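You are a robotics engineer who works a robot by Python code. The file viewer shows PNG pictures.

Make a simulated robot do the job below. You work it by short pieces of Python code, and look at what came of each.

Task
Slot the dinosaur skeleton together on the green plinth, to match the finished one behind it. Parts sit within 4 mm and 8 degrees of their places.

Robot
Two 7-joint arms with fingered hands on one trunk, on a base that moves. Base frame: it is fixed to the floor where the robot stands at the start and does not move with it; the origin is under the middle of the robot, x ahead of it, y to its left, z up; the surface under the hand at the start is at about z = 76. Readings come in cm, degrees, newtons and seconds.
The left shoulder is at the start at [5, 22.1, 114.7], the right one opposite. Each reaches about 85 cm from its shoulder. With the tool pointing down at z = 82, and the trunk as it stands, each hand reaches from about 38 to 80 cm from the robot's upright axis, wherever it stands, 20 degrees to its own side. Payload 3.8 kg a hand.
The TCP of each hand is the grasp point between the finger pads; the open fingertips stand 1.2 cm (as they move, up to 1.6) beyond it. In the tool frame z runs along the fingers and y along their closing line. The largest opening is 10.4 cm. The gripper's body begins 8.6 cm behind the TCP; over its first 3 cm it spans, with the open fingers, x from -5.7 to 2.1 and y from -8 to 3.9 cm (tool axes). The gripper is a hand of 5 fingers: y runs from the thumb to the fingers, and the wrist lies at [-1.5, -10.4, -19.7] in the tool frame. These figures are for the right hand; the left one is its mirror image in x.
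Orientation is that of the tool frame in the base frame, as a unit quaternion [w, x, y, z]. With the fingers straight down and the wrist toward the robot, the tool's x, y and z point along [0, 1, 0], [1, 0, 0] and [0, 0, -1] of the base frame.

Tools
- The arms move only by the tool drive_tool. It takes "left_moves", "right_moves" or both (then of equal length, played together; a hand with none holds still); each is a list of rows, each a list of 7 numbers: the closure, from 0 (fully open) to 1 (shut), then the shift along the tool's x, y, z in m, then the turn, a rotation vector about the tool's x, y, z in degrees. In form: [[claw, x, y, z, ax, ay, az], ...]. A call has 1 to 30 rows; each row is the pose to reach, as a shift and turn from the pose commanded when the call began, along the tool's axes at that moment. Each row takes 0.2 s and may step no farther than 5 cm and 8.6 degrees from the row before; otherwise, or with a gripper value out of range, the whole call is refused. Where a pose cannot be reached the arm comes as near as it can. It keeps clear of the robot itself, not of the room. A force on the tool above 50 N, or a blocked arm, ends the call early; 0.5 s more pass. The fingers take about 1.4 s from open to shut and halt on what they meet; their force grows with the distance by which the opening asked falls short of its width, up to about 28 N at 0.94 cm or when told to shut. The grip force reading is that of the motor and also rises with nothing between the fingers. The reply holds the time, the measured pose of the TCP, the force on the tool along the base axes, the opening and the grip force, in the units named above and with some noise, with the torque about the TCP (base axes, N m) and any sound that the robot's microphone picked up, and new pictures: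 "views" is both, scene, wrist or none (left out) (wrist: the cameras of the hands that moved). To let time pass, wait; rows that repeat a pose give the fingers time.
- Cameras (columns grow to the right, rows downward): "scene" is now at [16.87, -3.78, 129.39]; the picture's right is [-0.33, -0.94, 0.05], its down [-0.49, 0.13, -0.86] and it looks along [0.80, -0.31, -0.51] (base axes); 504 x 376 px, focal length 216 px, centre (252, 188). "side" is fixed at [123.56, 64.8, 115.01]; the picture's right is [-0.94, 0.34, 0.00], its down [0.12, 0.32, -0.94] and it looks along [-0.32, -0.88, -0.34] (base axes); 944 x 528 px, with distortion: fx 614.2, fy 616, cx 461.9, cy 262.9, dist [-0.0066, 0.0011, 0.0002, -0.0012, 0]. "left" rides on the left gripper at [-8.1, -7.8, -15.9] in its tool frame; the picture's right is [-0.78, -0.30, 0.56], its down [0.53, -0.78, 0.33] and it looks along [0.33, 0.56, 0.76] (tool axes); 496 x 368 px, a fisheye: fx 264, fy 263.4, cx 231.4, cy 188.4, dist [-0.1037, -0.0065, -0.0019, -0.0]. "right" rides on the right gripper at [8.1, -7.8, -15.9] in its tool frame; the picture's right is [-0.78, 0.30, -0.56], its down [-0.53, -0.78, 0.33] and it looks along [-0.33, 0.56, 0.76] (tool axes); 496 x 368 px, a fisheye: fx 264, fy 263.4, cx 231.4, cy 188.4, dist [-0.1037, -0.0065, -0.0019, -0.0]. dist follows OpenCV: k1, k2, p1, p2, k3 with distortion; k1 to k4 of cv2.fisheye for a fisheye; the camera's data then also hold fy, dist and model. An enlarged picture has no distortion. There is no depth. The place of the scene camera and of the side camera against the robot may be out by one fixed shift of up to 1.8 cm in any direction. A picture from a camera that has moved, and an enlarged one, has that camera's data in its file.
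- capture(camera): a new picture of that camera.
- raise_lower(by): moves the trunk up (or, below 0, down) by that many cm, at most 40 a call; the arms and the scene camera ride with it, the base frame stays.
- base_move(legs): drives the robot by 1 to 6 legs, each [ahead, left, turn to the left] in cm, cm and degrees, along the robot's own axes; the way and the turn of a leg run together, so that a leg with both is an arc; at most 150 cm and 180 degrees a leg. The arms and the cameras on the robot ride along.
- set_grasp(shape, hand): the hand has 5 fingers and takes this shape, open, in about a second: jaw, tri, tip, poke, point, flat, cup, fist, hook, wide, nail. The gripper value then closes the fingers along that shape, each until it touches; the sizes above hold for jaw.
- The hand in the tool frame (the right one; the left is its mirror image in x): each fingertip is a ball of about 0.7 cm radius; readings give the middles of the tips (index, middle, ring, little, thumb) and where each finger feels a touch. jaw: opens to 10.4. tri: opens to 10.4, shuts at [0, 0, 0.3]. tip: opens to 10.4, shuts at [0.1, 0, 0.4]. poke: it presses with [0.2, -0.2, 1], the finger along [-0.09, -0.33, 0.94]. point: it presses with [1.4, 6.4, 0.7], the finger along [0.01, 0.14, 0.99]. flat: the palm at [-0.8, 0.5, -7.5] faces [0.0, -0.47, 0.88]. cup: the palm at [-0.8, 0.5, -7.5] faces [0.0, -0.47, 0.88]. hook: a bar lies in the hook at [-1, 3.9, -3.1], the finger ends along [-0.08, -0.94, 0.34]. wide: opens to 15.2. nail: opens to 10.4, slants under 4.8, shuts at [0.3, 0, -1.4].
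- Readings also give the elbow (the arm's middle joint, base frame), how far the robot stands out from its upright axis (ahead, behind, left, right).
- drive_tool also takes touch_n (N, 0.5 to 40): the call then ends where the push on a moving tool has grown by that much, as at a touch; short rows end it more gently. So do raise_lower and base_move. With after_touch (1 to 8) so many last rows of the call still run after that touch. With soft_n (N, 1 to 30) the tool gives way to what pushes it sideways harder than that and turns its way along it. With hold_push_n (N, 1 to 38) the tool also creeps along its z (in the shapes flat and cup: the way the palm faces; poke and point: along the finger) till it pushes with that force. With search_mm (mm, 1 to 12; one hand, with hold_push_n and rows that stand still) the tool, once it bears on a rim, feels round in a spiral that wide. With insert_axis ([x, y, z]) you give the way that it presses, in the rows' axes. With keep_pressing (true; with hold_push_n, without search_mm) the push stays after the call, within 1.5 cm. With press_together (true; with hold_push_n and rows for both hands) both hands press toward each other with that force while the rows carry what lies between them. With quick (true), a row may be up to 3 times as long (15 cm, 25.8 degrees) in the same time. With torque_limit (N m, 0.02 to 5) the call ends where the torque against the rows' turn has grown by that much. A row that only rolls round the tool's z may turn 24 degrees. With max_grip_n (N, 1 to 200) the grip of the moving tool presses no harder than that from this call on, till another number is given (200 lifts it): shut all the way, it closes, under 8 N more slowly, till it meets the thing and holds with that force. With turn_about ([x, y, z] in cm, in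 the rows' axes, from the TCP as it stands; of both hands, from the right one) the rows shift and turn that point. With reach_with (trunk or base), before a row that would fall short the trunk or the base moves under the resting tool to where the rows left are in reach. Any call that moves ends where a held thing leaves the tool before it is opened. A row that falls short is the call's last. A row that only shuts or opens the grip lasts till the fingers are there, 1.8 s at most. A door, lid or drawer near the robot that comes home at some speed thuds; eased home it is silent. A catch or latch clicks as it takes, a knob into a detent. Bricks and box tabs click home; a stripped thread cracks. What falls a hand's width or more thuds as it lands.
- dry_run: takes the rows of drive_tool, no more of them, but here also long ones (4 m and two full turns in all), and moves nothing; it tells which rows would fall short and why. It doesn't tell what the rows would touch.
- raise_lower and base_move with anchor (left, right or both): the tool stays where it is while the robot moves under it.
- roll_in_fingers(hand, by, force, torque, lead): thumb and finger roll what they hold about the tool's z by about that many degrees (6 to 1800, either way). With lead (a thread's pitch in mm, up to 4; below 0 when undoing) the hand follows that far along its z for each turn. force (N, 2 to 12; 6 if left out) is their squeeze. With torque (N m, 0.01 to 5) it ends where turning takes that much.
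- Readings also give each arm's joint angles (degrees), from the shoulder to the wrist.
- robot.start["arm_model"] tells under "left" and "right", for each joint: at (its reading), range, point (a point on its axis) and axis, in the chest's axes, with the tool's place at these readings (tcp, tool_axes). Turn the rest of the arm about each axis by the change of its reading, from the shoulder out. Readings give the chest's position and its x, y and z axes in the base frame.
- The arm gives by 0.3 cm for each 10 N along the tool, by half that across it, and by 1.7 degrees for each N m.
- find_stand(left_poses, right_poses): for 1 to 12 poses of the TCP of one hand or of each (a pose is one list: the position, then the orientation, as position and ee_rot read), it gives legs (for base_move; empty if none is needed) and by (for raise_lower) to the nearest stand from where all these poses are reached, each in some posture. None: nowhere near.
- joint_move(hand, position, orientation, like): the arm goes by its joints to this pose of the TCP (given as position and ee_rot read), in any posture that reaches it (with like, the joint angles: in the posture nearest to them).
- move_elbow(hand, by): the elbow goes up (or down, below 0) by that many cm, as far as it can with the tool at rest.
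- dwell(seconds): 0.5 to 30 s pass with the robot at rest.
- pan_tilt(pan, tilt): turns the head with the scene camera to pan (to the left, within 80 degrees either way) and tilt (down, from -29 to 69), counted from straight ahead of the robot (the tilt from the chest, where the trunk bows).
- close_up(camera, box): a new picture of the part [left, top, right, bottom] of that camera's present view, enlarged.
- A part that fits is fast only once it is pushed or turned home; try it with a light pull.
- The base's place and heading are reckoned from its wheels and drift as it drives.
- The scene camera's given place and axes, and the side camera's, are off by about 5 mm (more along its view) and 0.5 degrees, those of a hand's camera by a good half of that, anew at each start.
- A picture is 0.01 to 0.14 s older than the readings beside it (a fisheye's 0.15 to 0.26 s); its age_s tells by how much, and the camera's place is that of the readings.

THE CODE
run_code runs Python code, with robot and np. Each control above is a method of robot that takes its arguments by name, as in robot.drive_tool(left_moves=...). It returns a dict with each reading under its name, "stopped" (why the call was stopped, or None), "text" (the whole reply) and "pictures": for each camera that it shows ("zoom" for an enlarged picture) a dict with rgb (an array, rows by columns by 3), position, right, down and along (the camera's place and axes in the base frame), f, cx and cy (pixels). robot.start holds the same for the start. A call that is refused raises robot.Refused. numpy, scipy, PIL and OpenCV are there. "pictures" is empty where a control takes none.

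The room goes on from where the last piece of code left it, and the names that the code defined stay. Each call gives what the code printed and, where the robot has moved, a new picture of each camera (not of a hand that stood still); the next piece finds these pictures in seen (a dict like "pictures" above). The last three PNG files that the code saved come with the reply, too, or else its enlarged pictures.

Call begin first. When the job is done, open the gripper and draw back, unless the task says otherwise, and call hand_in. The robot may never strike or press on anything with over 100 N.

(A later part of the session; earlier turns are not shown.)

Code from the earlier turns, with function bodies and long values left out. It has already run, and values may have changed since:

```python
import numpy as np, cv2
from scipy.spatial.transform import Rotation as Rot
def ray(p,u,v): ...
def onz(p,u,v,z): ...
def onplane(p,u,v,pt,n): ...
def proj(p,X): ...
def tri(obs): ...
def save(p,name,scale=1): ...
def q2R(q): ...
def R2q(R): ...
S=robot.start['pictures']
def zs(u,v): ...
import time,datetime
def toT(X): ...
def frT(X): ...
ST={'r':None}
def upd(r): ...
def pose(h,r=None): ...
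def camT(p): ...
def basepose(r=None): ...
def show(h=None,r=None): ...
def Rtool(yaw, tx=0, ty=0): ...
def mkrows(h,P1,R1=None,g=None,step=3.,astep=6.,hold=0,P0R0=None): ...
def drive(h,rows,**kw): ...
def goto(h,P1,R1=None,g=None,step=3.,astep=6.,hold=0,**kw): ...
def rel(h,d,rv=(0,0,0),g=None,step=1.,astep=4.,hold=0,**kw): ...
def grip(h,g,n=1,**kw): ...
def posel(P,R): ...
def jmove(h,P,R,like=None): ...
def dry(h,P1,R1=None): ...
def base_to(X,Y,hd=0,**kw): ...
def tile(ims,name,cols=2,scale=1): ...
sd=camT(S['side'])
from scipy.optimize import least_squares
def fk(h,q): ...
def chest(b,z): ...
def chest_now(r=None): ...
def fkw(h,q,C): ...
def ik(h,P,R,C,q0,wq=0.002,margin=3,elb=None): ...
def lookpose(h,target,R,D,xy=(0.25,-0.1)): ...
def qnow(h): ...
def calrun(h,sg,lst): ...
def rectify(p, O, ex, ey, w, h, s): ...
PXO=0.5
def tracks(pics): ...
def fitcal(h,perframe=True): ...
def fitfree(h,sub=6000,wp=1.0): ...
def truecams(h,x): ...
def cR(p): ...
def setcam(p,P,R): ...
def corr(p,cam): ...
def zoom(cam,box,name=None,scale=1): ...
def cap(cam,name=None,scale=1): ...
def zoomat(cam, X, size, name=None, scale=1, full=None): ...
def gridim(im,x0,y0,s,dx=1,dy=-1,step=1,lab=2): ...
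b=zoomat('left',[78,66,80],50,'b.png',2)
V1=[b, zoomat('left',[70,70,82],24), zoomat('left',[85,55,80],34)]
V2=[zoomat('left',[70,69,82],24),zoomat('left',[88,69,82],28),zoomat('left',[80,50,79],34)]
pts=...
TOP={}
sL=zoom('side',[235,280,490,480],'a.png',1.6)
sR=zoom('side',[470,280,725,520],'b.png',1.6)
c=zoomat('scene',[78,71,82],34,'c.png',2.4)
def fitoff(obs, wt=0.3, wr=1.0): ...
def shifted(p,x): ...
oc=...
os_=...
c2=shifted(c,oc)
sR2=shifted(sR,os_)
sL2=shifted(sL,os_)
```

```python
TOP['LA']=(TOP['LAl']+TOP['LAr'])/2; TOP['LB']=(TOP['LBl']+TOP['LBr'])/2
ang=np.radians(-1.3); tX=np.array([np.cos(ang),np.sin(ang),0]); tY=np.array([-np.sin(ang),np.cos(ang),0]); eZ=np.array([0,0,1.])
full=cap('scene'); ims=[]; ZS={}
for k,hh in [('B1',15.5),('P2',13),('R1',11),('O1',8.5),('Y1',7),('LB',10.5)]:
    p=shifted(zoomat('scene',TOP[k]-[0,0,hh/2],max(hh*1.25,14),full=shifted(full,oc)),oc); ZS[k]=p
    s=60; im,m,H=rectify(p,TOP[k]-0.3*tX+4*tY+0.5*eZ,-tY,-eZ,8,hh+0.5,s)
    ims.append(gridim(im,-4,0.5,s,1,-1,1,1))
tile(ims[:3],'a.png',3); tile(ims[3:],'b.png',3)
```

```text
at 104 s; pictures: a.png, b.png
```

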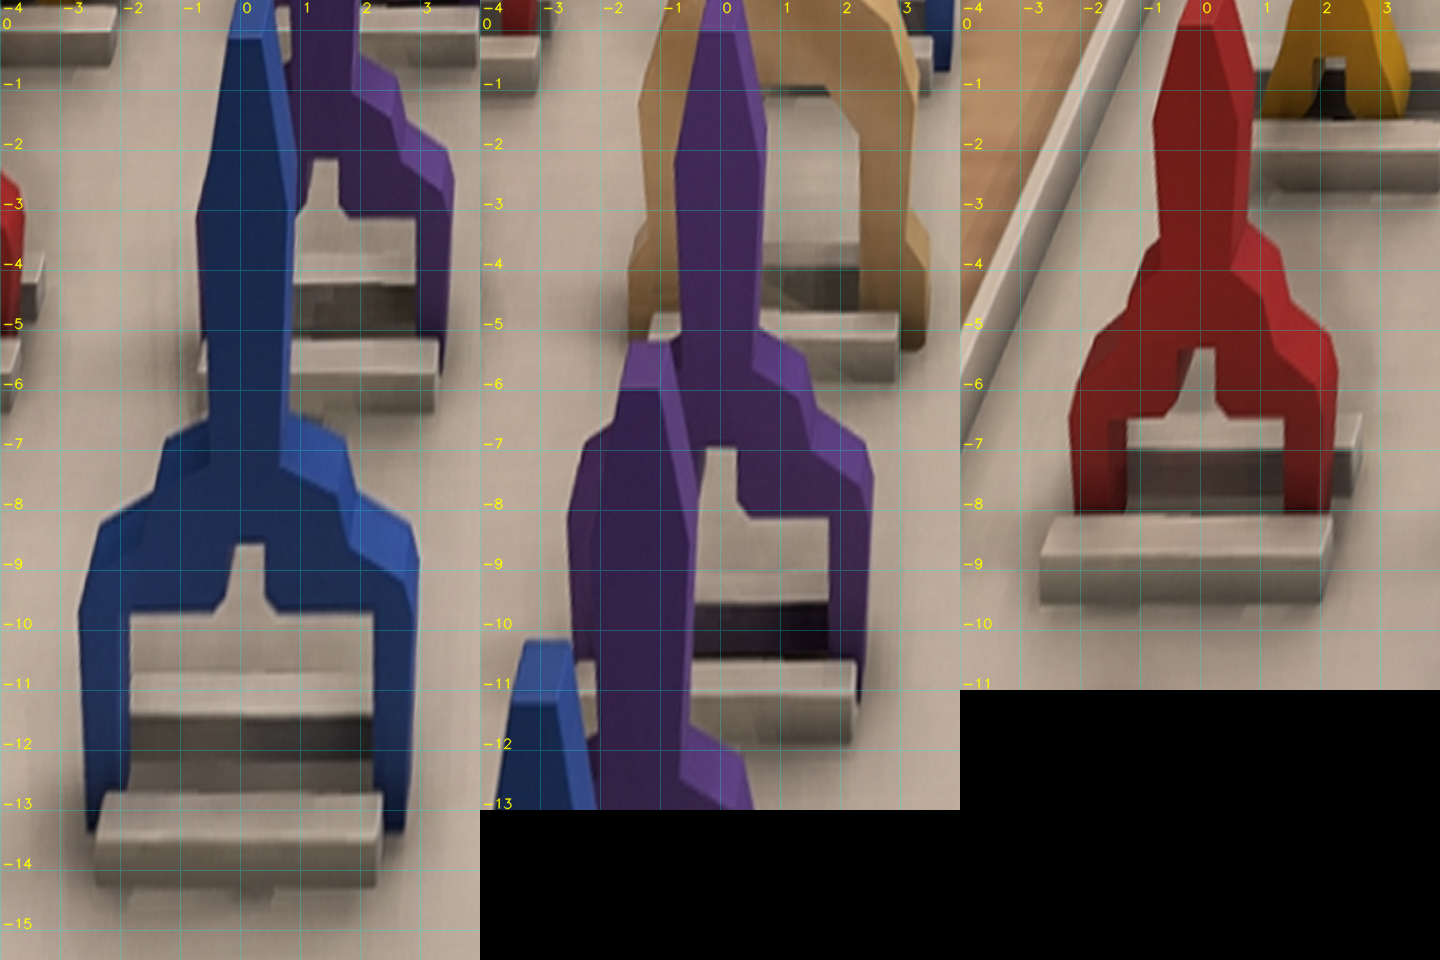

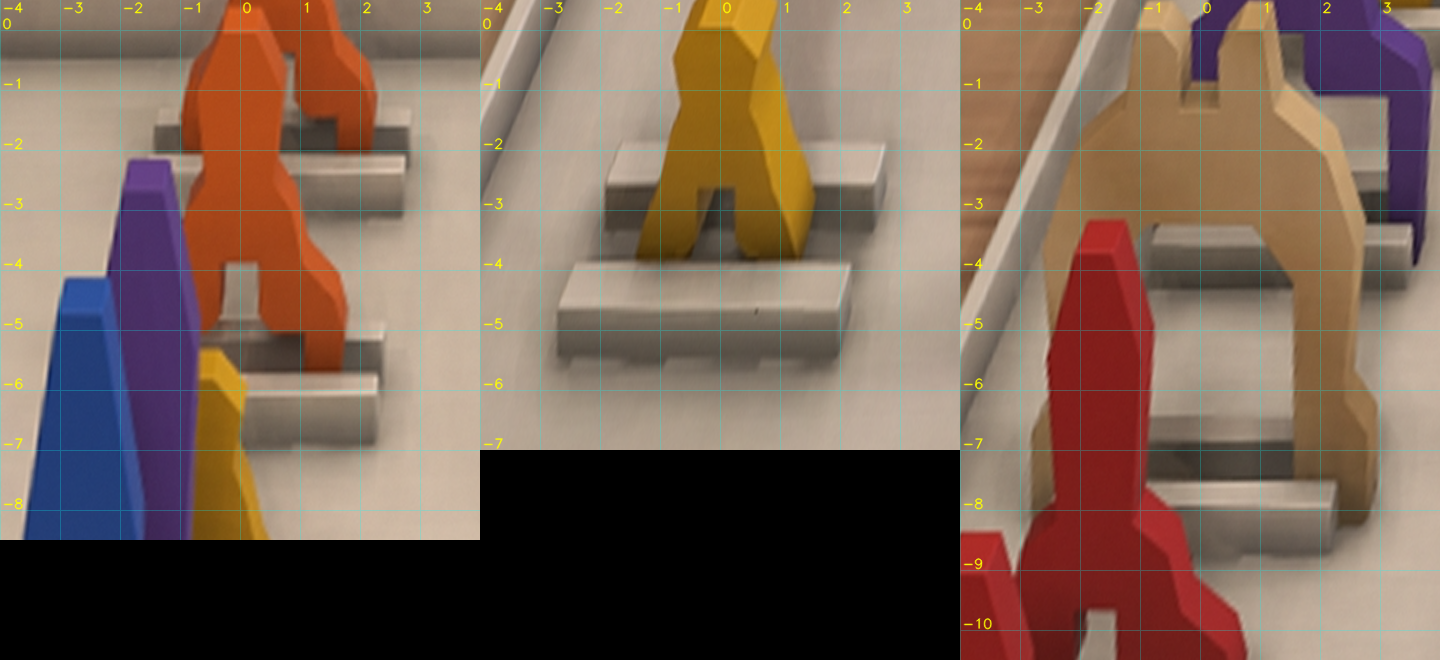

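```python
lib7=r'''
from scipy.ndimage import map_coordinates
eX,eY,eZ=np.eye(3)
def Rz(a): return Rot.from_euler('z',a,degrees=True).as_matrix()
def rvm(v): return Rot.from_rotvec(np.radians(v)).as_matrix()
def mrv(R): return np.degrees(Rot.from_matrix(R).as_rotvec())
def sym(half):
    half=np.array(half,float); return np.vstack([half,(half*[-1,1])[::-1]])
class Obj:
    # prism: polygon in local (y,z), thickness t along local x
    def __init__(s,name,poly,t,P,R,col=None,skip=()):
        s.name=name; s.poly=np.array(poly,float); s.t=t; s.P=np.array(P,float); s.R=np.array(R,float); s.col=col; s.skip=skip
    def copy(s,P=None,R=None): return Obj(s.name,s.poly,s.t,s.P if P is None else P,s.R if R is None else R,s.col,s.skip)
    def lv(s):
        n=len(s.poly); return np.vstack([np.c_[np.full(n,s.t/2),s.poly],np.c_[np.full(n,-s.t/2),s.poly]])
    def w(s,L): return np.array(L,float)@s.R.T+s.P
    def l(s,X): return (np.array(X,float)-s.P)@s.R
    def edges(s,C):
        # (i,j,silhouette,inward local direction)
        c=s.l(C); p=s.poly; n=len(p); d=np.roll(p,-1,0)-p
        sg=np.sign((p[:,0]*np.roll(p[:,1],-1)-np.roll(p[:,0],-1)*p[:,1]).sum())
        nr=np.c_[d[:,1],-d[:,0]]*sg/np.linalg.norm(d,axis=1)[:,None]
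        fs=((c[1:]-p)*nr).sum(1)>0; ff=c[0]>s.t/2; fb=c[0]<-s.t/2; E=[]
        for i in range(n):
            j=(i+1)%n
            if i in s.skip: continue
            if ff or fs[i]: E.append((i,j,ff!=fs[i],np.r_[-1,-nr[i]]))
            if fb or fs[i]: E.append((i+n,j+n,fb!=fs[i],np.r_[1,-nr[i]]))
            k=(i-1)%n
            if (fs[i] or fs[k]) and (fs[i]!=fs[k] or nr[i]@nr[k]<0.85): E.append((i,i+n,fs[i]!=fs[k],np.r_[0,-(nr[i]+nr[k])]))
        return E
    def inside(s,Q,eps=0):
        p=s.poly; q=np.roll(p,-1,0); x=Q[...,0,None]; y=Q[...,1,None]
        c=((p[:,1]>y)!=(q[:,1]>y))&(x<(q[:,0]-p[:,0])*(y-p[:,1])/(q[:,1]-p[:,1]+1e-12)+p[:,0])
        return c.sum(-1)%2==1
    def occludes(s,C,X,eps=0.06):
        c=s.l(C); x=s.l(X); d=x-c; L=np.linalg.norm(d,axis=1)
        lo=np.r_[-s.t/2,s.poly.min(0)]; hi=np.r_[s.t/2,s.poly.max(0)]
        with np.errstate(divide='ignore',invalid='ignore'):
            a=(lo-c)/d; b=(hi-c)/d
        t0=np.minimum(a,b).max(1); t1=np.minimum(np.maximum(a,b).min(1),1-eps/L)
        ok=t1>t0; out=np.zeros(len(X),bool)
        if ok.any():
            tt=t0[ok,None]+(t1-t0)[ok,None]*np.linspace(0.02,0.98,9)
            out[ok]=s.inside(c[1:]+d[ok,None,1:]*tt[...,None]).any(1)
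        return out
def pj(p,X):
    c=(X-p['position'])@cR(p); return np.c_[p['cx']+p['f']*c[:,0]/c[:,2],p['cy']+p['f']*c[:,1]/c[:,2]]
def samples(o,p,occ=(),step=0.25,balls=None):
    C=p['position']; V=o.lv(); I=[];J=[];F=[];SI=[];IN=[]
    for i,j,si,inn in o.edges(C):
        L=np.linalg.norm(V[i]-V[j]); m=max(1,int(L/step))
        for f in (np.arange(m)+0.5)/m: I.append(i);J.append(j);F.append(f);SI.append(si);IN.append(inn)
    I,J,F,SI,IN=map(np.array,(I,J,F,SI,IN))
    L=V[I]*(1-F[:,None])+V[J]*F[:,None]; X=o.w(L); uv=pj(p,X); H,W=p['rgb'].shape[:2]
    ok=(uv[:,0]>4)&(uv[:,0]<W-4)&(uv[:,1]>4)&(uv[:,1]<H-4)&((X-C)@p['along']>1)
    Xo=o.w(L-0.015*IN)
    for q in [o]+[q for q in occ if q is not o and q.name!=o.name]:
        if ok.any(): ok[ok]&=~q.occludes(C,Xo[ok])
    for B,rad in (p.get('balls',[]) if balls is None else balls):
        d=X-C; D=np.linalg.norm(d,axis=1); d=d/D[:,None]; t=d@(B-C)
        ok&=~((np.linalg.norm(np.cross(d,B-C),axis=1)<rad)&(t<D+rad*0.5))
    t=pj(p,o.w(L+0.01*(V[J]-V[I])/np.linalg.norm(V[J]-V[I],axis=1)[:,None]))-uv
    t/=np.linalg.norm(t,axis=1)[:,None]+1e-12; n=np.c_[-t[:,1],t[:,0]]
    inn=pj(p,o.w(L+0.01*IN))-uv; n*=np.where((n*inn).sum(1)>0,-1,1)[:,None]
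    return dict(I=I[ok],J=J[ok],F=F[ok],sil=SI[ok],L=L[ok],uv=uv[ok],n=n[ok])
def prep(p):
    if 'lab' not in p:
        p['lab']=cv2.GaussianBlur(cv2.cvtColor(p['rgb'].astype(np.float32)/255,cv2.COLOR_RGB2Lab),(0,0),0.7)
    return p['lab']
HUE={'B':(282,22,10),'P':(311,12,10),'R':(30,11,18),'O':(52,9,28),'Y':(78,10,26),'T':(74,14,17)}
def colourness(lab,col):
    h0,dh,c0=HUE[col]; h=np.degrees(np.arctan2(lab[...,2],lab[...,1])); ch=np.hypot(lab[...,1],lab[...,2])
    d=np.abs((h-h0+180)%360-180)
    return np.clip(1.5-d/dh*0.75,0,1)*np.clip((ch-c0*0.7)/(c0*0.5),0,1)
def measure(o,p,S,rad,thr=1.0):
    lab=prep(p); n=S['n']; uv=S['uv']; t=np.c_[n[:,1],-n[:,0]]
    rad=max(2,int(round(rad))); k=np.arange(-rad-3,rad+3.01,0.5)
    pts=uv[:,None,None,:]+n[:,None,None,:]*k[None,:,None,None]+t[:,None,None,:]*np.array([-1.5,0,1.5])[None,None,:,None]-PXO
    pr=np.stack([map_coordinates(lab[...,c],[pts[...,1],pts[...,0]],order=1,mode='nearest').mean(2) for c in range(3)],-1)
    g=np.zeros(pr.shape[:2]); g[:,2:-2]=np.linalg.norm(pr[:,4:]-pr[:,:-4],axis=-1)/2
    pk=np.zeros_like(g,bool); pk[:,6:-6]=(g[:,6:-6]>=g[:,5:-7])&(g[:,6:-6]>g[:,7:-5])
    sc=np.sqrt(g)*pk*np.exp(-0.5*(k/rad)**2*1.5)[None]
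    if o.col:
        cn=colourness(pr,o.col); ci=np.roll(cn,5,1); co=np.roll(cn,-5,1)
        sc*=np.where(S['sil'][:,None],(0.05+ci)*(1.25-co)*(ci>0.2),(ci*co)*((ci>0.2)&(co>0.2)))
    b=sc.argmax(1); r=np.arange(len(b)); b=np.clip(b,1,len(k)-2)
    g0,g1,g2=g[r,b-1],g[r,b],g[r,b+1]; off=k[b]+0.5*np.clip(0.5*(g0-g2)/(g0-2*g1+g2-1e-9),-1,1)
    ok=(sc[r,b]>0)&(g1>thr)
    M={key:v[ok] for key,v in S.items()}; M['m']=(uv+n*off[:,None])[ok]; M['w']=np.clip(g1[ok]/5,0.3,1)*np.where(M['sil'],1,0.7); M['N']=len(b)
    return M
def pxcm(p,X): return p['f']/((np.array(X)-p['position'])@p['along'])
def resid(o,p,M,V=None):
    if len(M['I'])==0: return np.zeros(0)
    L=M['L'] if V is None else V[M['I']]*(1-M['F'][:,None])+V[M['J']]*M['F'][:,None]
    return ((pj(p,o.w(L))-M['m'])*M['n']).sum(1)*M['w']/M['s']
def assoc(o,p,occ,radcm,step=0.25,thr=1.0):
    S=samples(o,p,occ,step)
    if len(S['I'])<3: return None
    s=pxcm(p,o.w(S['L']).mean(0)); M=measure(o,p,S,radcm*s,thr); M['s']=s
    return M if len(M['I'])>2 else None
def fitobj(objs,pics,occ=(),sig=(0.3,0.3,0.3,3,3,3),rads=(0.35,0.25,0.15,0.08,0.05),piv=None,step=0.25,axes=None,verb=True,thr=1.0):
    # rigid fit of a group; sig = prior (cm, deg) along 'axes' (default world), turn about piv
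    one=isinstance(objs,Obj); objs=[objs] if one else objs
    piv=objs[0].P if piv is None else np.array(piv,float); A=np.eye(3) if axes is None else axes; sig=np.array(sig,float)
    def mv(x):
        G=rvm(A@x[3:]); return [o.copy(piv+G@(o.P-piv)+A@x[:3],G@o.R) for o in objs]
    x=np.zeros(6)
    for rc in rads:
        cur=mv(x); Ms=[(k,p,assoc(o,p,list(occ)+cur,rc,step,thr)) for k,o in enumerate(cur) for p in pics]; Ms=[m for m in Ms if m[2]]
        if not Ms: print('no edges'); return (cur[0] if one else cur),dict(x=x,n=0,frac=0,rms=9,sd=sig,G=np.eye(3),piv=piv,d=np.zeros(3))
        fs=max(0.012,rc/5)
        def f(y):
            c=mv(y*sig); e=np.concatenate([resid(c[k],p,M) for k,p,M in Ms])/fs
            return np.r_[np.sign(e)*np.sqrt(np.log1p(e*e))*0.5,y]
        s=least_squares(f,x/sig,max_nfev=12); x=s.x*sig
    c=mv(x); e=np.concatenate([resid(c[k],p,M)/M['w'] for k,p,M in Ms]); N=sum(M['N'] for _,_,M in Ms)
    sd=np.sqrt(np.diag(np.linalg.inv(s.jac.T@s.jac)))*sig
    info=dict(x=x,n=len(e),frac=float((np.abs(e)<0.035).sum()/N),rms=float(np.median(np.abs(e))),sd=sd,G=rvm(A@x[3:]),piv=piv,d=A@x[:3])
    if verb: print('fit',objs[0].name,'dx',x.round(2),'sd',sd.round(2),'n',len(e),'frac %.2f med %.3f'%(info['frac'],info['rms']))
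    return (c[0] if one else c),info
def overlay(p,objs,occ=(),scale=1.5,col=(0,255,0),marks=()):
    im=cv2.resize(p['rgb'],None,fx=scale,fy=scale,interpolation=cv2.INTER_CUBIC)
    for o in objs:
        S=samples(o,p,list(occ)+list(objs),0.12)
        for u,v in S['uv']*scale-0.5: cv2.circle(im,(int(u*16),int(v*16)),12,col,-1,cv2.LINE_AA,4)
    for X in marks:
        u,v=pj(p,np.array([X],float))[0]*scale; cv2.drawMarker(im,(int(u),int(v)),(255,0,255),cv2.MARKER_CROSS,10,1)
    return im
def handballs(h,r=None):
    r=r or ST['r']; P,R=pose(h,r); T=np.array(r[h+'_fingertips']); sx=1 if h=='right' else -1; B=[]
    def chain(pts,rads):
        for a,b,ra,rb in zip(pts[:-1],pts[1:],rads[:-1],rads[1:]):
            for f in np.linspace(0,1,5): B.append((P+R@(np.array(a)*(1-f)+np.array(b)*f),ra*(1-f)+rb*f))
    for k in range(4):
        t=T[k]
        if t[2]>-2.5: chain([t,t+[0.1*sx,0.9,-1.3],[t[0]+0.25*sx,max(3.4,t[1]*0.6+2.6),-4],[t[0]+0.4*sx,2.8,-8.5]],[0.85,0.95,1.1,1.3])
        else: chain([t,[t[0],0.3,-3.3],[t[0],2.6,-3.8],[t[0],2.5,-8.5]],[0.9,1,1.1,1.2])
    t=T[4]; chain([t,t+[0,-1.0,-1.9],[0,t[1]*0.5-3.4,-5.7],[0,-4.2,-9.5],[-1*sx,-5,-12]],[0.85,1.1,1.9,2.4,3.5])
    chain([[0,2,-9],[-1*sx,-5,-12]],[2.0,3.5])
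    return B
def settle(t=0.6): return upd(robot.dwell(seconds=t))
def look(h,X,size,full=None):
    p=zoomat(h,X,size,full=full)
    if h in('left','right'): p['balls']=handballs(h)
    return p
'''
open('lib7.py','w').write(lib7); exec(lib7)
TV=[]
for P,R in [([58,88,106],Rtool(-45)),([62,84,101],Rtool(-45,-15,0)),([80,90,104],Rtool(-50)),([74,66,108],Rtool(-15)),([56,58,106],Rtool(0,-10,0))]:
    print(ik('left',np.array(P),R,chest_now(),qnow('left'))[1])
    goto('left',P,R); settle(); f=cap('left'); v=[]
    for X in [[65,70,82],[80,70,82],[94,68,81]]:
        u,vv=proj(f,X)[0]
        if 170<u<430 and 40<vv<330: v.append(look('left',X,19,f))
    TV.append(v); show('left')
tile([p for v in TV for p in v],'a.png',5,0.6)
```

```text
0.00029022499749913527
left P [ 57.93  87.99 105.94] y [ 0.71 -0.7  -0.  ] z [-0.  0. -1.] F [0.17 0.11 0.1 ] gap 1.18 gf 0.0 q [88.7, 96.5, -67.0, 123.0, 110.1, -66.9, -17.8] elb [ 22.08 108.88 118.35]
base [17.88 57.23 -0.1 ] chest [ 18.22  57.4  117.52] trunk [-24.9, 20.7] t 106.0 stopped None
0.0004958630396288381
left P [ 61.99  83.9  100.98] y [ 0.68 -0.69  0.26] z [ 0.18 -0.18 -0.97] F [ 0.44  0.42 -0.2 ] gap 1.18 gf 0.1 q [82.2, 96.7, -76.0, 124.8, 111.6, -40.0, -26.6] elb [ 21.99 108.7  118.27]
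base [17.88 57.23 -0.1 ] chest [ 18.22  57.4  117.52] trunk [-24.9, 20.7] t 107.7 stopped None
0.0023214113853602444
left P [ 80.19  89.84 103.95] y [ 0.64 -0.77  0.01] z [ 0.   -0.01 -1.  ] F [ 0.22 -0.33  0.2 ] gap 1.18 gf 0.1 q [95.3, 53.3, -76.2, 62.7, 108.3, -72.8, -42.4] elb [ 42.07 101.09 117.84]
base [17.88 57.23 -0.1 ] chest [ 18.38  57.28 117.71] trunk [-24.9, 20.7] t 110.2 stopped None
0.001696619503188992
left P [ 74.12  66.04 108.16] y [ 0.97 -0.26 -0.  ] z [-0.  0. -1.] F [ 0.19 -0.47 -0.3 ] gap 1.18 gf 0.0 q [107.1, 42.0, -86.5, 100.5, 73.7, -72.7, 46.6] elb [ 45.37  96.53 122.33]
base [17.88 57.23 -0.1 ] chest [ 18.1   57.43 117.98] trunk [-24.9, 20.7] t 113.6 stopped None
0.0010886052199651094
left P [ 55.98  57.96 105.91] y [0.99 0.01 0.17] z [ 0.17  0.   -0.99] F [ 0.28 -0.06  0.  ] gap 1.18 gf 0.0 q [110.9, 31.0, -88.2, 135.8, 60.0, -99.4, 102.4] elb [ 48.12  91.89 124.46]
base [17.88 57.23 -0.1 ] chest [ 18.12  57.44 117.94] trunk [-24.9, 20.7] t 116.2 stopped None
at 116 s; pictures: scene, left, side, a.png
```

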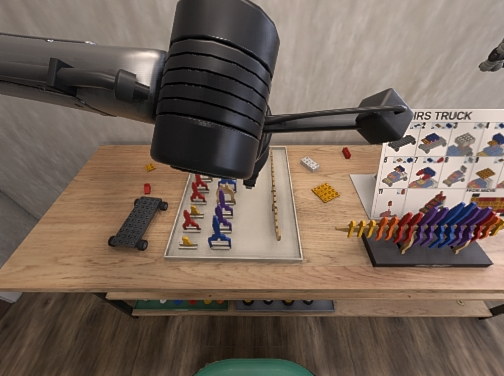

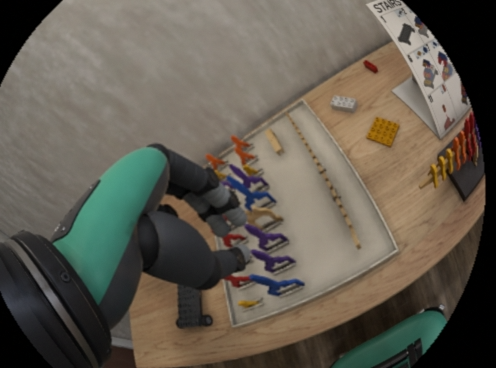

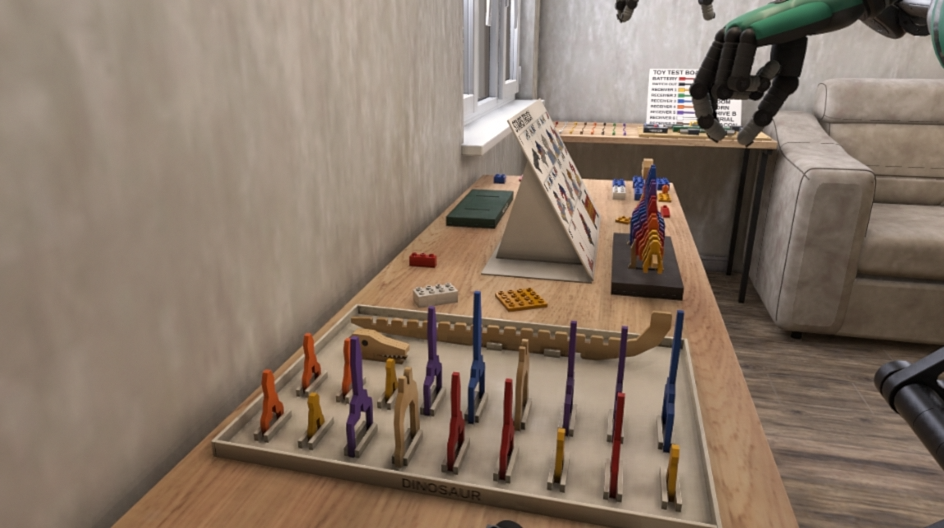

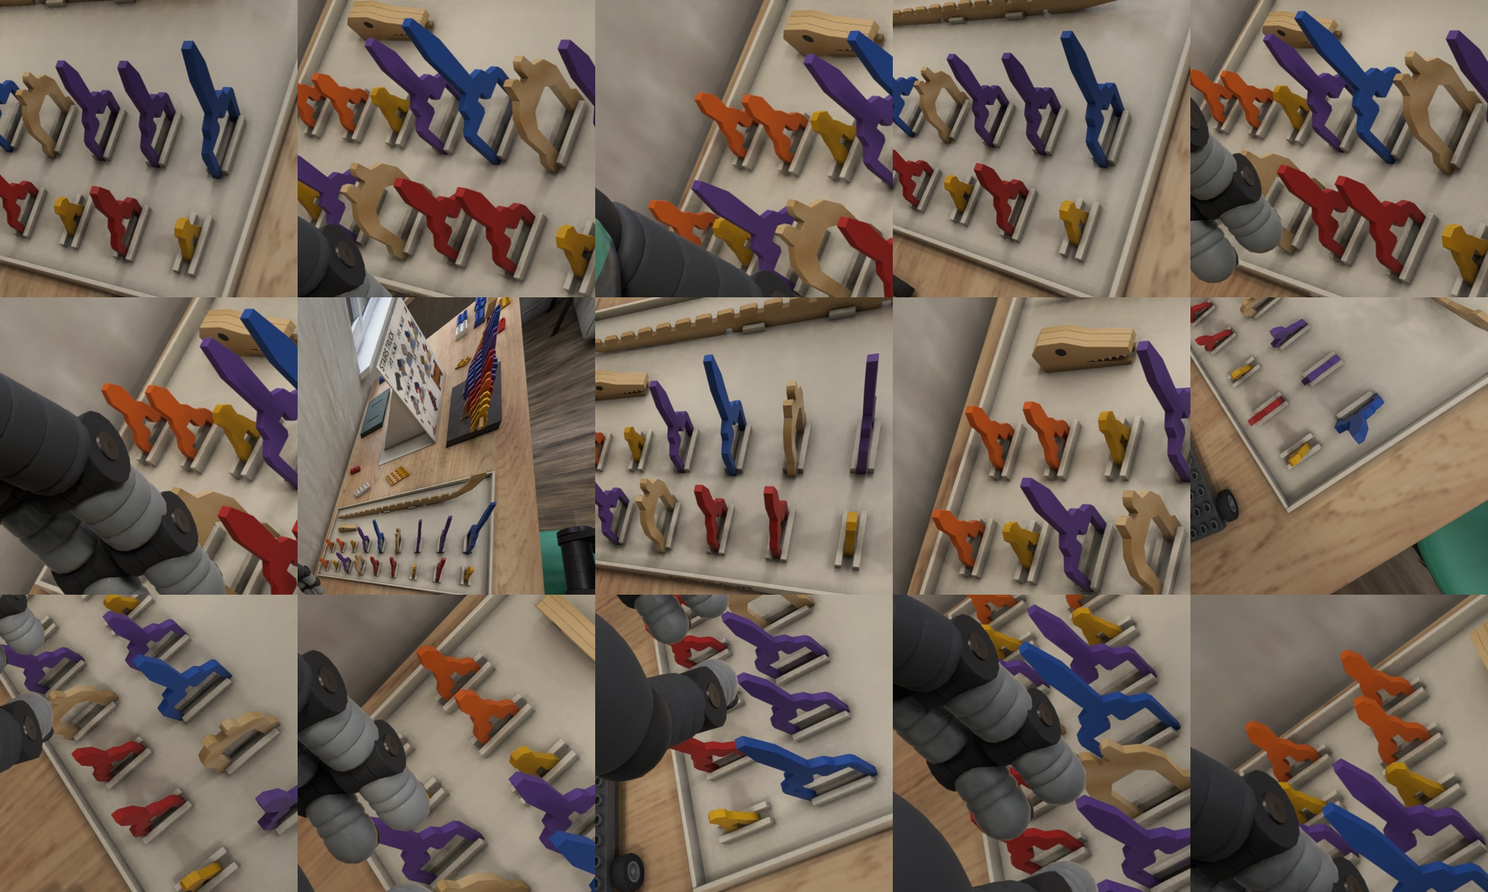

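```python
HALF={
'B':[(0.35,0),(0.75,-3.0),(0.58,-7.2),(1.45,-7.65),(1.7,-8.55),(2.55,-9.1),(2.82,-9.65),(2.7,-13.3),(2.05,-13.3),(2.05,-9.65),(0.57,-9.65),(0.32,-9.4),(0.32,-8.5)],
'P':[(0.33,0),(0.72,-2.2),(0.58,-5.6),(1.3,-6.15),(1.5,-7.0),(2.3,-7.5),(2.58,-8.1),(2.45,-11.2),(1.8,-11.2),(1.8,-8.1),(0.57,-8.1),(0.32,-7.85),(0.32,-6.95)],
'R':[(0.33,0),(0.72,-1.6),(0.58,-4.05),(1.1,-4.55),(1.3,-5.3),(1.9,-5.9),(2.12,-6.5),(2.05,-8.7),(1.42,-8.7),(1.42,-6.5),(0.57,-6.5),(0.32,-6.25),(0.32,-5.35)],
'O':[(0.33,0),(0.72,-0.95),(0.58,-2.5),(0.9,-3.1),(1.05,-3.9),(1.5,-4.45),(1.72,-5.0),(1.65,-6.4),(1.05,-6.4),(1.05,-5.0),(0.57,-5.0),(0.32,-4.75),(0.32,-3.85)],
'Y':[(0.33,0),(0.72,-0.5),(0.58,-1.25),(0.75,-1.9),(1.3,-3.75),(1.25,-4.5),(0.6,-4.5),(0.57,-3.8),(0.32,-3.55),(0.32,-2.65)],
'L':[(0.32,-1.25),(0.32,-0.28),(0.57,0),(1.1,0),(1.2,-1.25),(2.05,-2.0),(2.6,-3.5),(2.4,-6.3),(2.85,-7.0),(2.8,-8.25),(1.6,-8.25),(1.6,-4.0),(0.9,-3.2)]}
THK=0.6
def part(name,P,R): 
    k=name[0]; return Obj(name,sym(HALF[k]),THK,P,R,'T' if k=='L' else k)
rows={0:['B1','P1','P2','LA','B2','P3','Y3','O1','O2'],1:['Y1','R1','Y2','R2','R3','LB','P4','Y4','O3']}
O0=np.array([59.58,65.85,77.2]); TRAY={}
for j in rows:
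    for i,n in enumerate(rows[j]):
        H=-min(z for y,z in HALF[n[0]]); TRAY[n]=part(n,O0+tX*4.8*i+tY*8.25*j+eZ*H,Rz(-1.3))
p=TV[0][0]; lab=prep(p)
for n in ['B1','P1','P2','R1','Y1','LA']:
    uv=pj(p,TRAY[n].w([[-0.3,0,-2.0]]))[0].astype(int); L=lab[uv[1],uv[0]]; print(n,L,np.degrees(np.arctan2(L[2],L[1]))%360,np.hypot(L[1],L[2]))
L=lab[50,200]; print('tray',L,np.degrees(np.arctan2(L[2],L[1]))%360,np.hypot(L[1],L[2]))
objs=list(TRAY.values())
tile([overlay(q,objs) for q in [TV[0][0],TV[2][1],TV[3][1],TV[4][0]]],'a.png',2)
```

```text
B1 [ 14.26   4.99 -18.55] 285.0675 19.208872
P1 [ 13.84  13.38 -16.73] 308.6528 21.42095
P2 [ 16.95  17.61 -20.36] 310.8553 26.92407
R1 [19.96 29.19 19.11] 33.209473 34.893036
Y1 [35.49  7.22 35.15] 78.39653 35.88626
LA [41.26  5.63 20.24] 74.464935 21.003603
tray [58.5   1.01  9.65] 84.023575 9.705316
at 116 s; pictures: a.png
```

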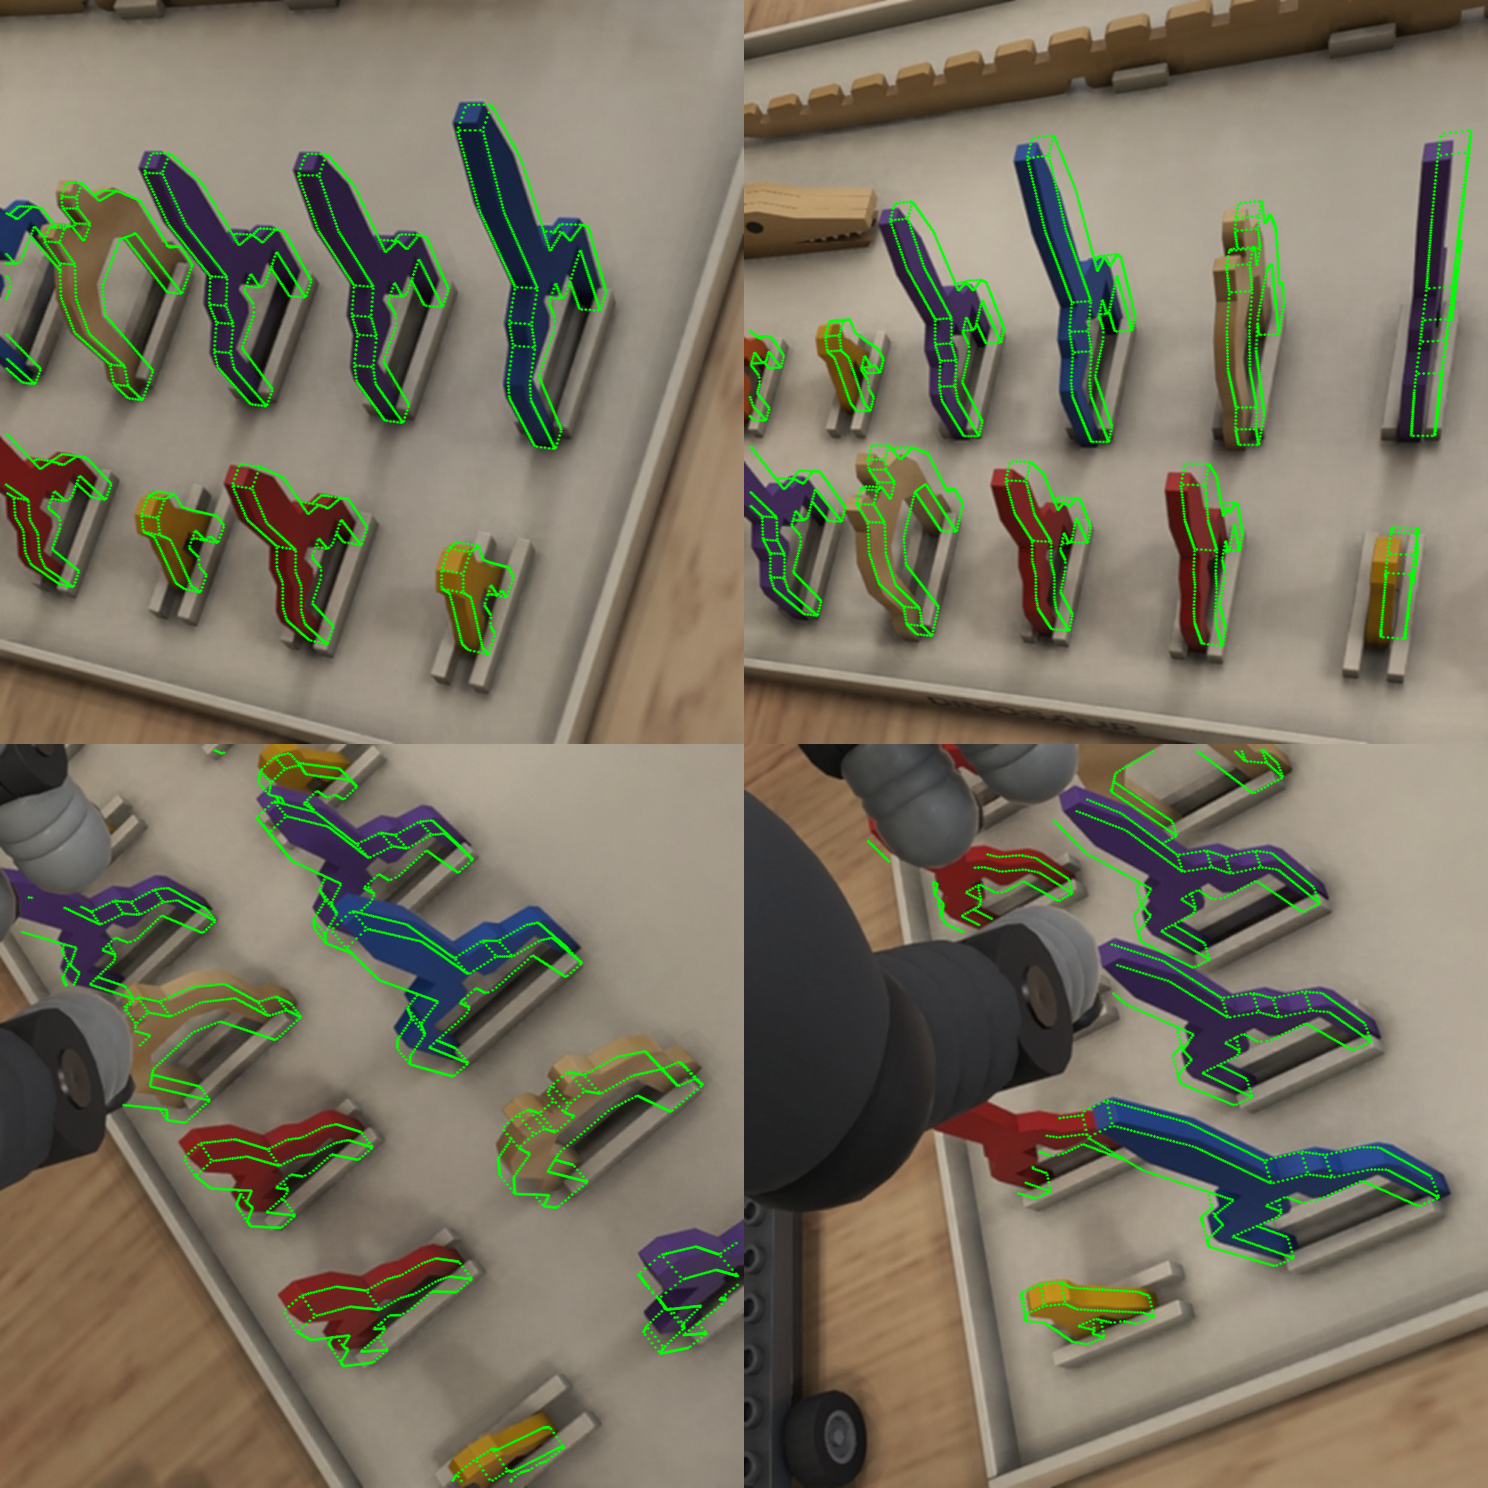

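```python
lib8=r'''
def camadj(p,x): return setcam(p,p['position']+x[:3],rvm(x[3:])@cR(p))
def gauss(blocks,x,prior,x0,fs,iters=4):
    # blocks: list of (idx, fun(local x) -> residual)
    for it in range(iters):
        H=np.diag(1/prior**2); g=(x-x0)/prior**2
        for idx,fun in blocks:
            xl=x[idx]; e=fun(xl); J=np.empty((len(e),len(idx)))
            for k in range(len(idx)):
                y=xl.copy(); y[k]+=1e-3; J[:,k]=(fun(y)-e)/1e-3
            w=0.25/fs**2/(1+(e/fs)**2)
            H[np.ix_(idx,idx)]+=J.T@(J*w[:,None]); g[idx]+=J.T@(w*e)
        x=x-np.linalg.solve(H,g)
    return x,H
'''
open('lib8.py','w').write(lib8); exec(lib8)
t0=time.time()
views=[[p for p in v if p['f']>450] for v in TV]+[[sL2,sR2],[c2]+list(ZS.values())]
names=list(TRAY); types=list(HALF)
iv=lambda k:np.arange(6*k,6*k+6); nv=6*len(views); io_=lambda k:nv+np.arange(6*k,6*k+6); no=nv+6*len(names)
it_={}; n=no
for t in types: it_[t]=n+np.arange(2*len(HALF[t])); n+=2*len(HALF[t])
ith=n; n+=1
x=np.zeros(n); x0=np.zeros(n)
def mk(k,xo,xt,th):
    o=TRAY[names[k]]; t=names[k][0]
    return Obj(o.name,sym(np.array(HALF[t])+xt.reshape(-1,2)),THK+th,o.P+xo[:3],rvm(xo[3:])@o.R,o.col)
def cur(): return [mk(k,x[io_(k)],x[it_[names[k][0]]],x[ith]) for k in range(len(names))]
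for rnd,rc in enumerate([0.5,0.4,0.3,0.2,0.15,0.1,0.07,0.06]):
    prior=np.ones(n)
    for k in range(len(views)): prior[iv(k)]=[0.07]*3+[0.06]*3 if k<5 else [1.5]*3+[0.5]*3
    for k in range(len(names)): prior[io_(k)]=[0.5,0.5,0.8,1,1,1] if rnd>0 else [0.5,0.5,0.8,.1,.1,.1]
    for t in types:
        prior[it_[t]]=0.1 if rnd>2 else 0.002
        prior[it_[t][1 if t!='L' else 7]]=0.002
    prior[ith]=0.05 if rnd>2 else 0.002
    ob=cur(); blocks=[]
    for vi,v in enumerate(views):
        for p in v:
            prep(p); q=camadj(p,x[iv(vi)])
            for k,o in enumerate(ob):
                M=assoc(o,q,[b for b in ob if np.linalg.norm(b.P-o.P)<16],rc,0.3)
                if M is None: continue
                def fun(y,k=k,p=p,M=M):
                    o=mk(k,y[6:12],y[12:-1],y[-1]); return resid(o,camadj(p,y[:6]),M,o.lv())
                blocks.append((np.r_[iv(vi),io_(k),it_[names[k][0]],ith],fun))
    x,Hs=gauss(blocks,x,prior,x0,max(0.015,rc/5),iters=2)
    e=np.concatenate([f(x[i]) for i,f in blocks]); print(rnd,len(e),np.median(abs(e)).round(4),round(time.time()-t0))
print(x[:nv].reshape(-1,6)); print('thk',THK+x[ith])
for o in cur(): print(o.name,o.P,mrv(o.R),'bottom',round(o.P[2]+o.poly[:,1].min(),2))
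for t in types: print(t,(np.array(HALF[t])+x[it_[t]].reshape(-1,2)).round(2).tolist())
ob=cur(); tile([overlay(camadj(views[a][b],x[iv(a)]),ob) for a,b in [(0,0),(2,1),(3,1),(4,0)]],'a.png',2)
```

```text
0 17709 0.0286 3
1 17839 0.0178 6
2 17738 0.0161 9
3 17415 0.0062 11
4 16649 0.0056 14
5 16426 0.0053 16
6 16625 0.0052 19
7 16755 0.0051 22
[[ 0.   -0.03 -0.06  0.05  0.   -0.09]
 [ 0.13 -0.18 -0.02 -0.06  0.03 -0.02]
 [-0.18 -0.16  0.1  -0.08  0.01 -0.01]
 [-0.15  0.19 -0.03  0.04  0.02  0.  ]
 [ 0.13  0.19 -0.01  0.08  0.01  0.12]
 [ 0.21  0.53  0.02 -0.24 -0.26 -0.24]
 [-0.36 -0.06  0.67 -0.09  0.06 -0.09]]
thk 0.5612652657359101
B1 [59.64 65.83 90.62] [-0.1  -0.03 -1.48] bottom 77.21
P1 [64.47 65.7  88.47] [-0.07 -0.03 -1.47] bottom 77.14
P2 [69.31 65.57 88.47] [-0.07  0.01 -1.57] bottom 77.15
LA [74.14 65.45 85.51] [-0.08  0.05 -1.58] bottom 77.2
B2 [78.97 65.33 90.64] [-0.1   0.03 -1.54] bottom 77.23
P3 [83.8  65.2  88.49] [-0.08  0.03 -1.54] bottom 77.16
Y3 [88.62 65.07 81.8 ] [-0.05 -0.05 -1.54] bottom 77.27
O1 [93.45 64.95 83.67] [-0.09  0.1  -1.65] bottom 77.27
O2 [98.28 64.82 83.68] [-0.06  0.12 -1.61] bottom 77.28
Y1 [59.87 74.19 81.75] [-0.25 -0.   -1.59] bottom 77.22
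R1 [64.69 74.07 86.06] [-0.1  -0.07 -1.44] bottom 77.48
Y2 [69.52 73.94 81.75] [-0.18 -0.08 -1.67] bottom 77.22
R2 [74.36 73.82 86.08] [-0.11  0.05 -1.56] bottom 77.5
R3 [79.19 73.7  86.08] [-0.12  0.01 -1.51] bottom 77.51
LB [84.02 73.58 85.49] [-0.1   0.03 -1.56] bottom 77.18
P4 [88.85 73.46 88.46] [-0.11  0.02 -1.51] bottom 77.14
Y4 [93.67 73.32 81.78] [-0.05  0.13 -1.52] bottom 77.25
O3 [98.5  73.2  83.66] [-0.08  0.09 -1.43] bottom 77.26
B [[0.29, 0.0], [0.73, -2.9], [0.57, -7.28], [1.56, -7.76], [1.76, -8.65], [2.69, -9.24], [2.84, -9.77], [2.7, -13.39], [2.18, -13.41], [2.19, -9.8], [0.56, -9.79], [0.33, -9.52], [0.33, -8.62]]
P [[0.29, 0.0], [0.72, -2.25], [0.57, -5.71], [1.38, -6.19], [1.58, -7.08], [2.4, -7.67], [2.54, -8.22], [2.4, -11.32], [1.88, -11.23], [1.89, -8.23], [0.56, -8.22], [0.34, -7.96], [0.33, -7.05]]
R [[0.29, 0.0], [0.72, -1.63], [0.58, -4.14], [1.14, -4.6], [1.32, -5.48], [1.94, -6.03], [2.15, -6.46], [2.04, -8.55], [1.49, -8.58], [1.49, -6.65], [0.56, -6.64], [0.33, -6.37], [0.33, -5.47]]
O [[0.29, 0.0], [0.72, -1.0], [0.58, -2.53], [0.89, -3.05], [1.09, -3.93], [1.59, -4.49], [1.76, -5.07], [1.62, -6.4], [1.13, -6.4], [1.08, -5.08], [0.58, -5.1], [0.34, -4.81], [0.33, -3.9]]
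Y [[0.29, 0.0], [0.72, -0.53], [0.58, -1.3], [0.77, -1.93], [1.35, -3.84], [1.26, -4.53], [0.69, -4.51], [0.63, -3.9], [0.32, -3.63], [0.32, -2.73]]
L [[0.33, -1.33], [0.32, -0.37], [0.64, 0.03], [1.08, 0.0], [1.27, -1.35], [2.16, -2.13], [2.65, -3.69], [2.46, -6.26], [2.85, -6.89], [2.84, -8.32], [1.59, -8.24], [1.59, -4.27], [0.89, -3.31]]
at 116 s; pictures: a.png
```

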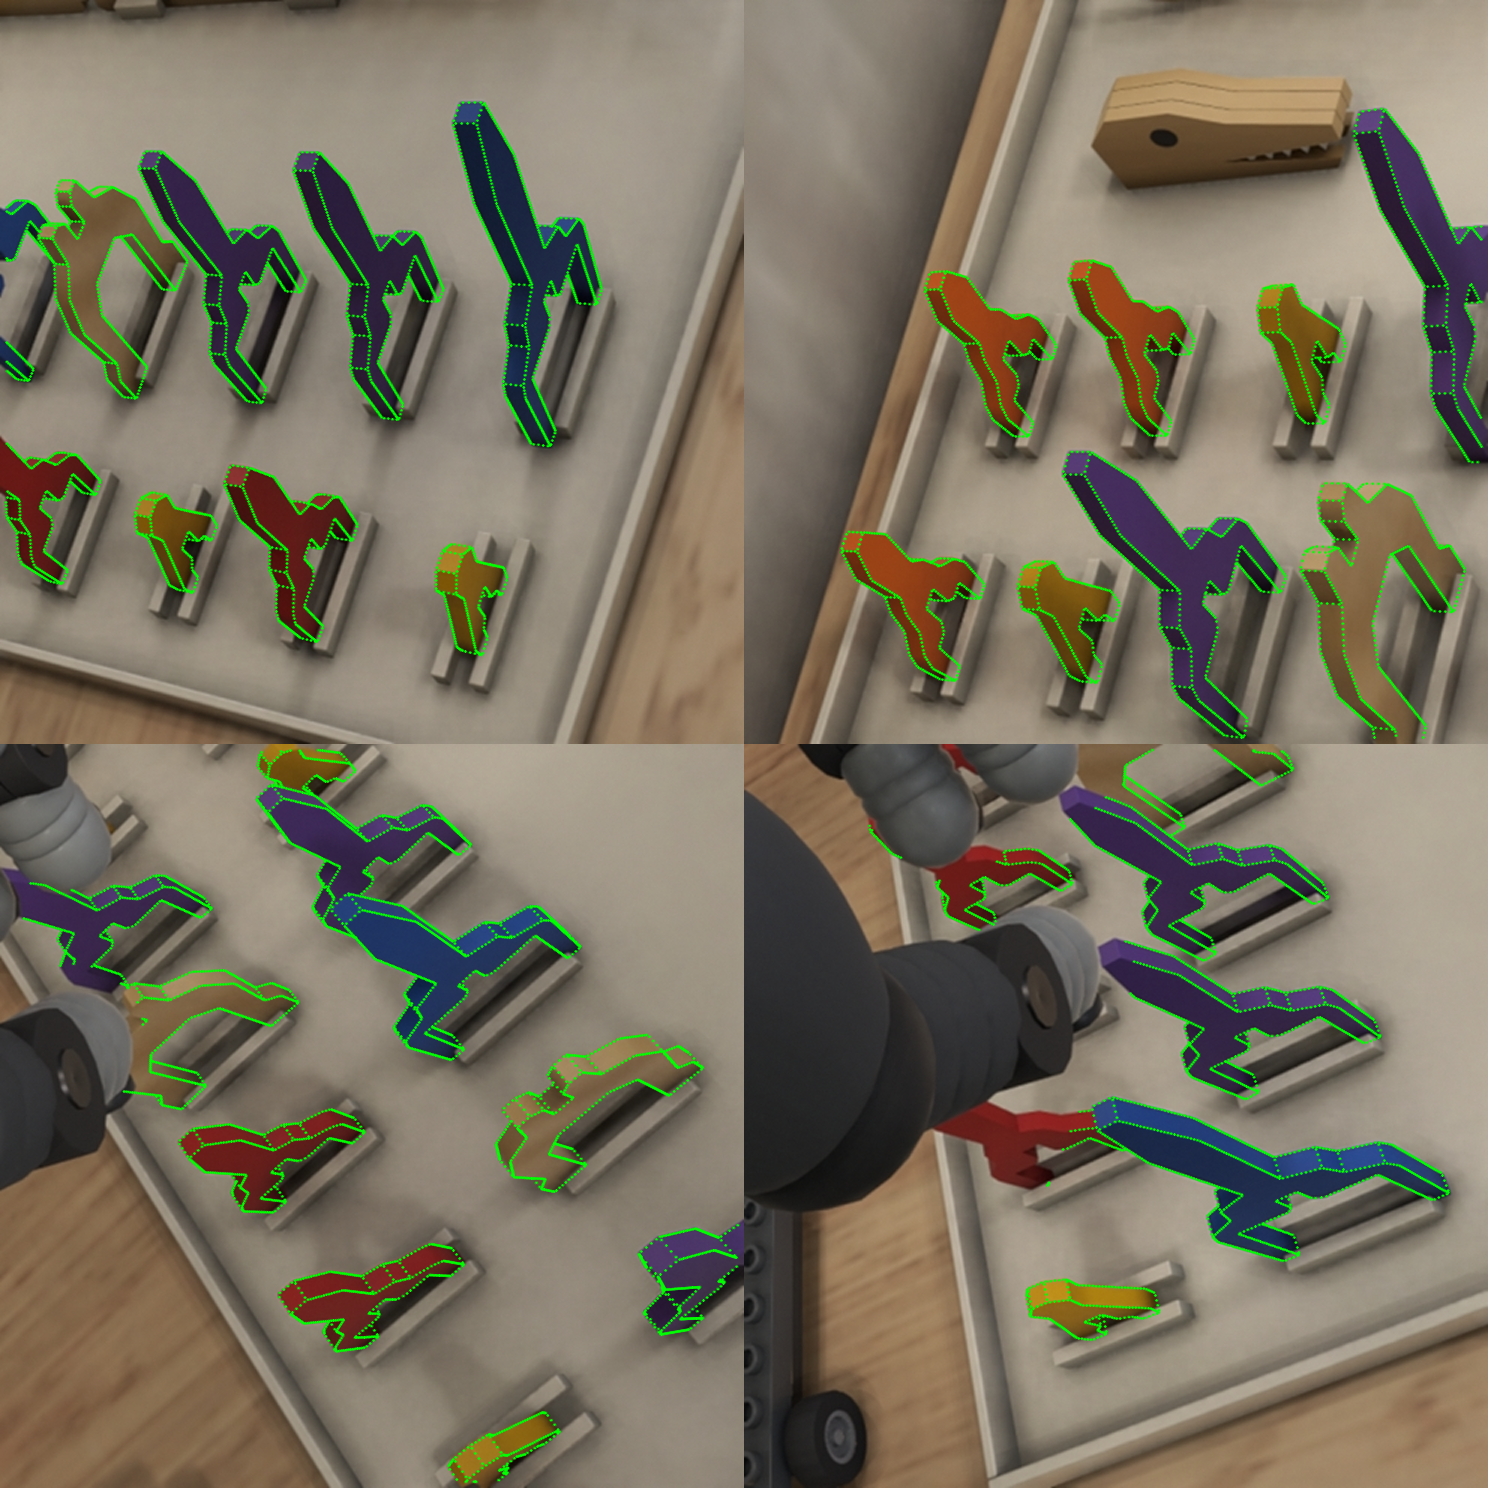

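```python
ob=cur(); xT=x.copy()
for t in types: HALF[t]=(np.array(HALF[t])+xT[it_[t]].reshape(-1,2)).round(3).tolist()
THK=0.56
HALF['R'][7][1]=-8.9; HALF['R'][8][1]=-8.9; HALF['R'][7][0]=2.0
HALF['P'][8][1]=-11.32; HALF['O'][7][1]=-6.48;HALF['O'][8][1]=-6.48; HALF['Y'][5][1]=-4.58;HALF['Y'][6][1]=-4.58; HALF['L'][10][1]=-8.32
TRAY={o.name:part(o.name,o.P,o.R) for o in ob}
np.set_printoptions(precision=4)
r=robot.capture(camera='side'); print({k:v for k,v in r['pictures']['side'].items() if k in('position','along','right')}, S['side']['position'],S['side']['along'],S['side']['right'])
np.set_printoptions(precision=2)
SIDEP=camadj(sR2,xT[iv(5)]); SIDEP=(SIDEP['position'],cR(SIDEP)); print(SIDEP)
def side(X,size,name=None,scale=1):
    f=setcam(sd,*SIDEP); p=zoomat('side',X,size,full=f); p=setcam(p,*SIDEP)
    if name: save(p,name,scale)
    return p
TVc=[[camadj(p,xT[iv(k)]) for p in v] for k,v in enumerate(views[:5])]
goto('left',[66,66,108],Rtool(-55)); settle(); f=cap('left')
SPV=[look('left',X,22,f) for X in [[68,49,80],[88,49,80]]]+[look('left',[70,69,82],22,f)]
g,info=fitobj(list(TRAY.values()),[SPV[2]],sig=(.3,.3,.3,.1,.1,.1),piv=SPV[2]['position'])
def uncam(p,info):
    G=info['G']; return setcam(p,info['piv']+G.T@(p['position']-info['piv']-info['d']),G.T@cR(p))
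SPV=[uncam(p,info) for p in SPV]
SS=[side([X,49,80],17) for X in [66,79,93]]
tile([SPV[0],SPV[1]],'a.png',2,1.6); save(SS[0],'b.png')
```

```text
{'position': array([123.56,  64.79, 115.01]), 'right': array([-0.9405,  0.3397,  0.    ]), 'along': array([-0.3197, -0.8849, -0.3388])} [123.56  64.8  115.01] [-0.3197 -0.8849 -0.3388] [-0.9405  0.3397  0.    ]
(array([ 67.51, 121.1 , 113.68]), array([[-0.97, -0.07,  0.21],
       [-0.23,  0.32, -0.92],
       [-0.  , -0.94, -0.33]]))
fit B1 dx [-0.04 -0.01  0.06 -0.05  0.18 -0.03] sd [0.02 0.01 0.01 0.02 0.02 0.01] n 1455 frac 0.67 med 0.010
at 120 s; pictures: scene, left, side, a.png, b.png
```

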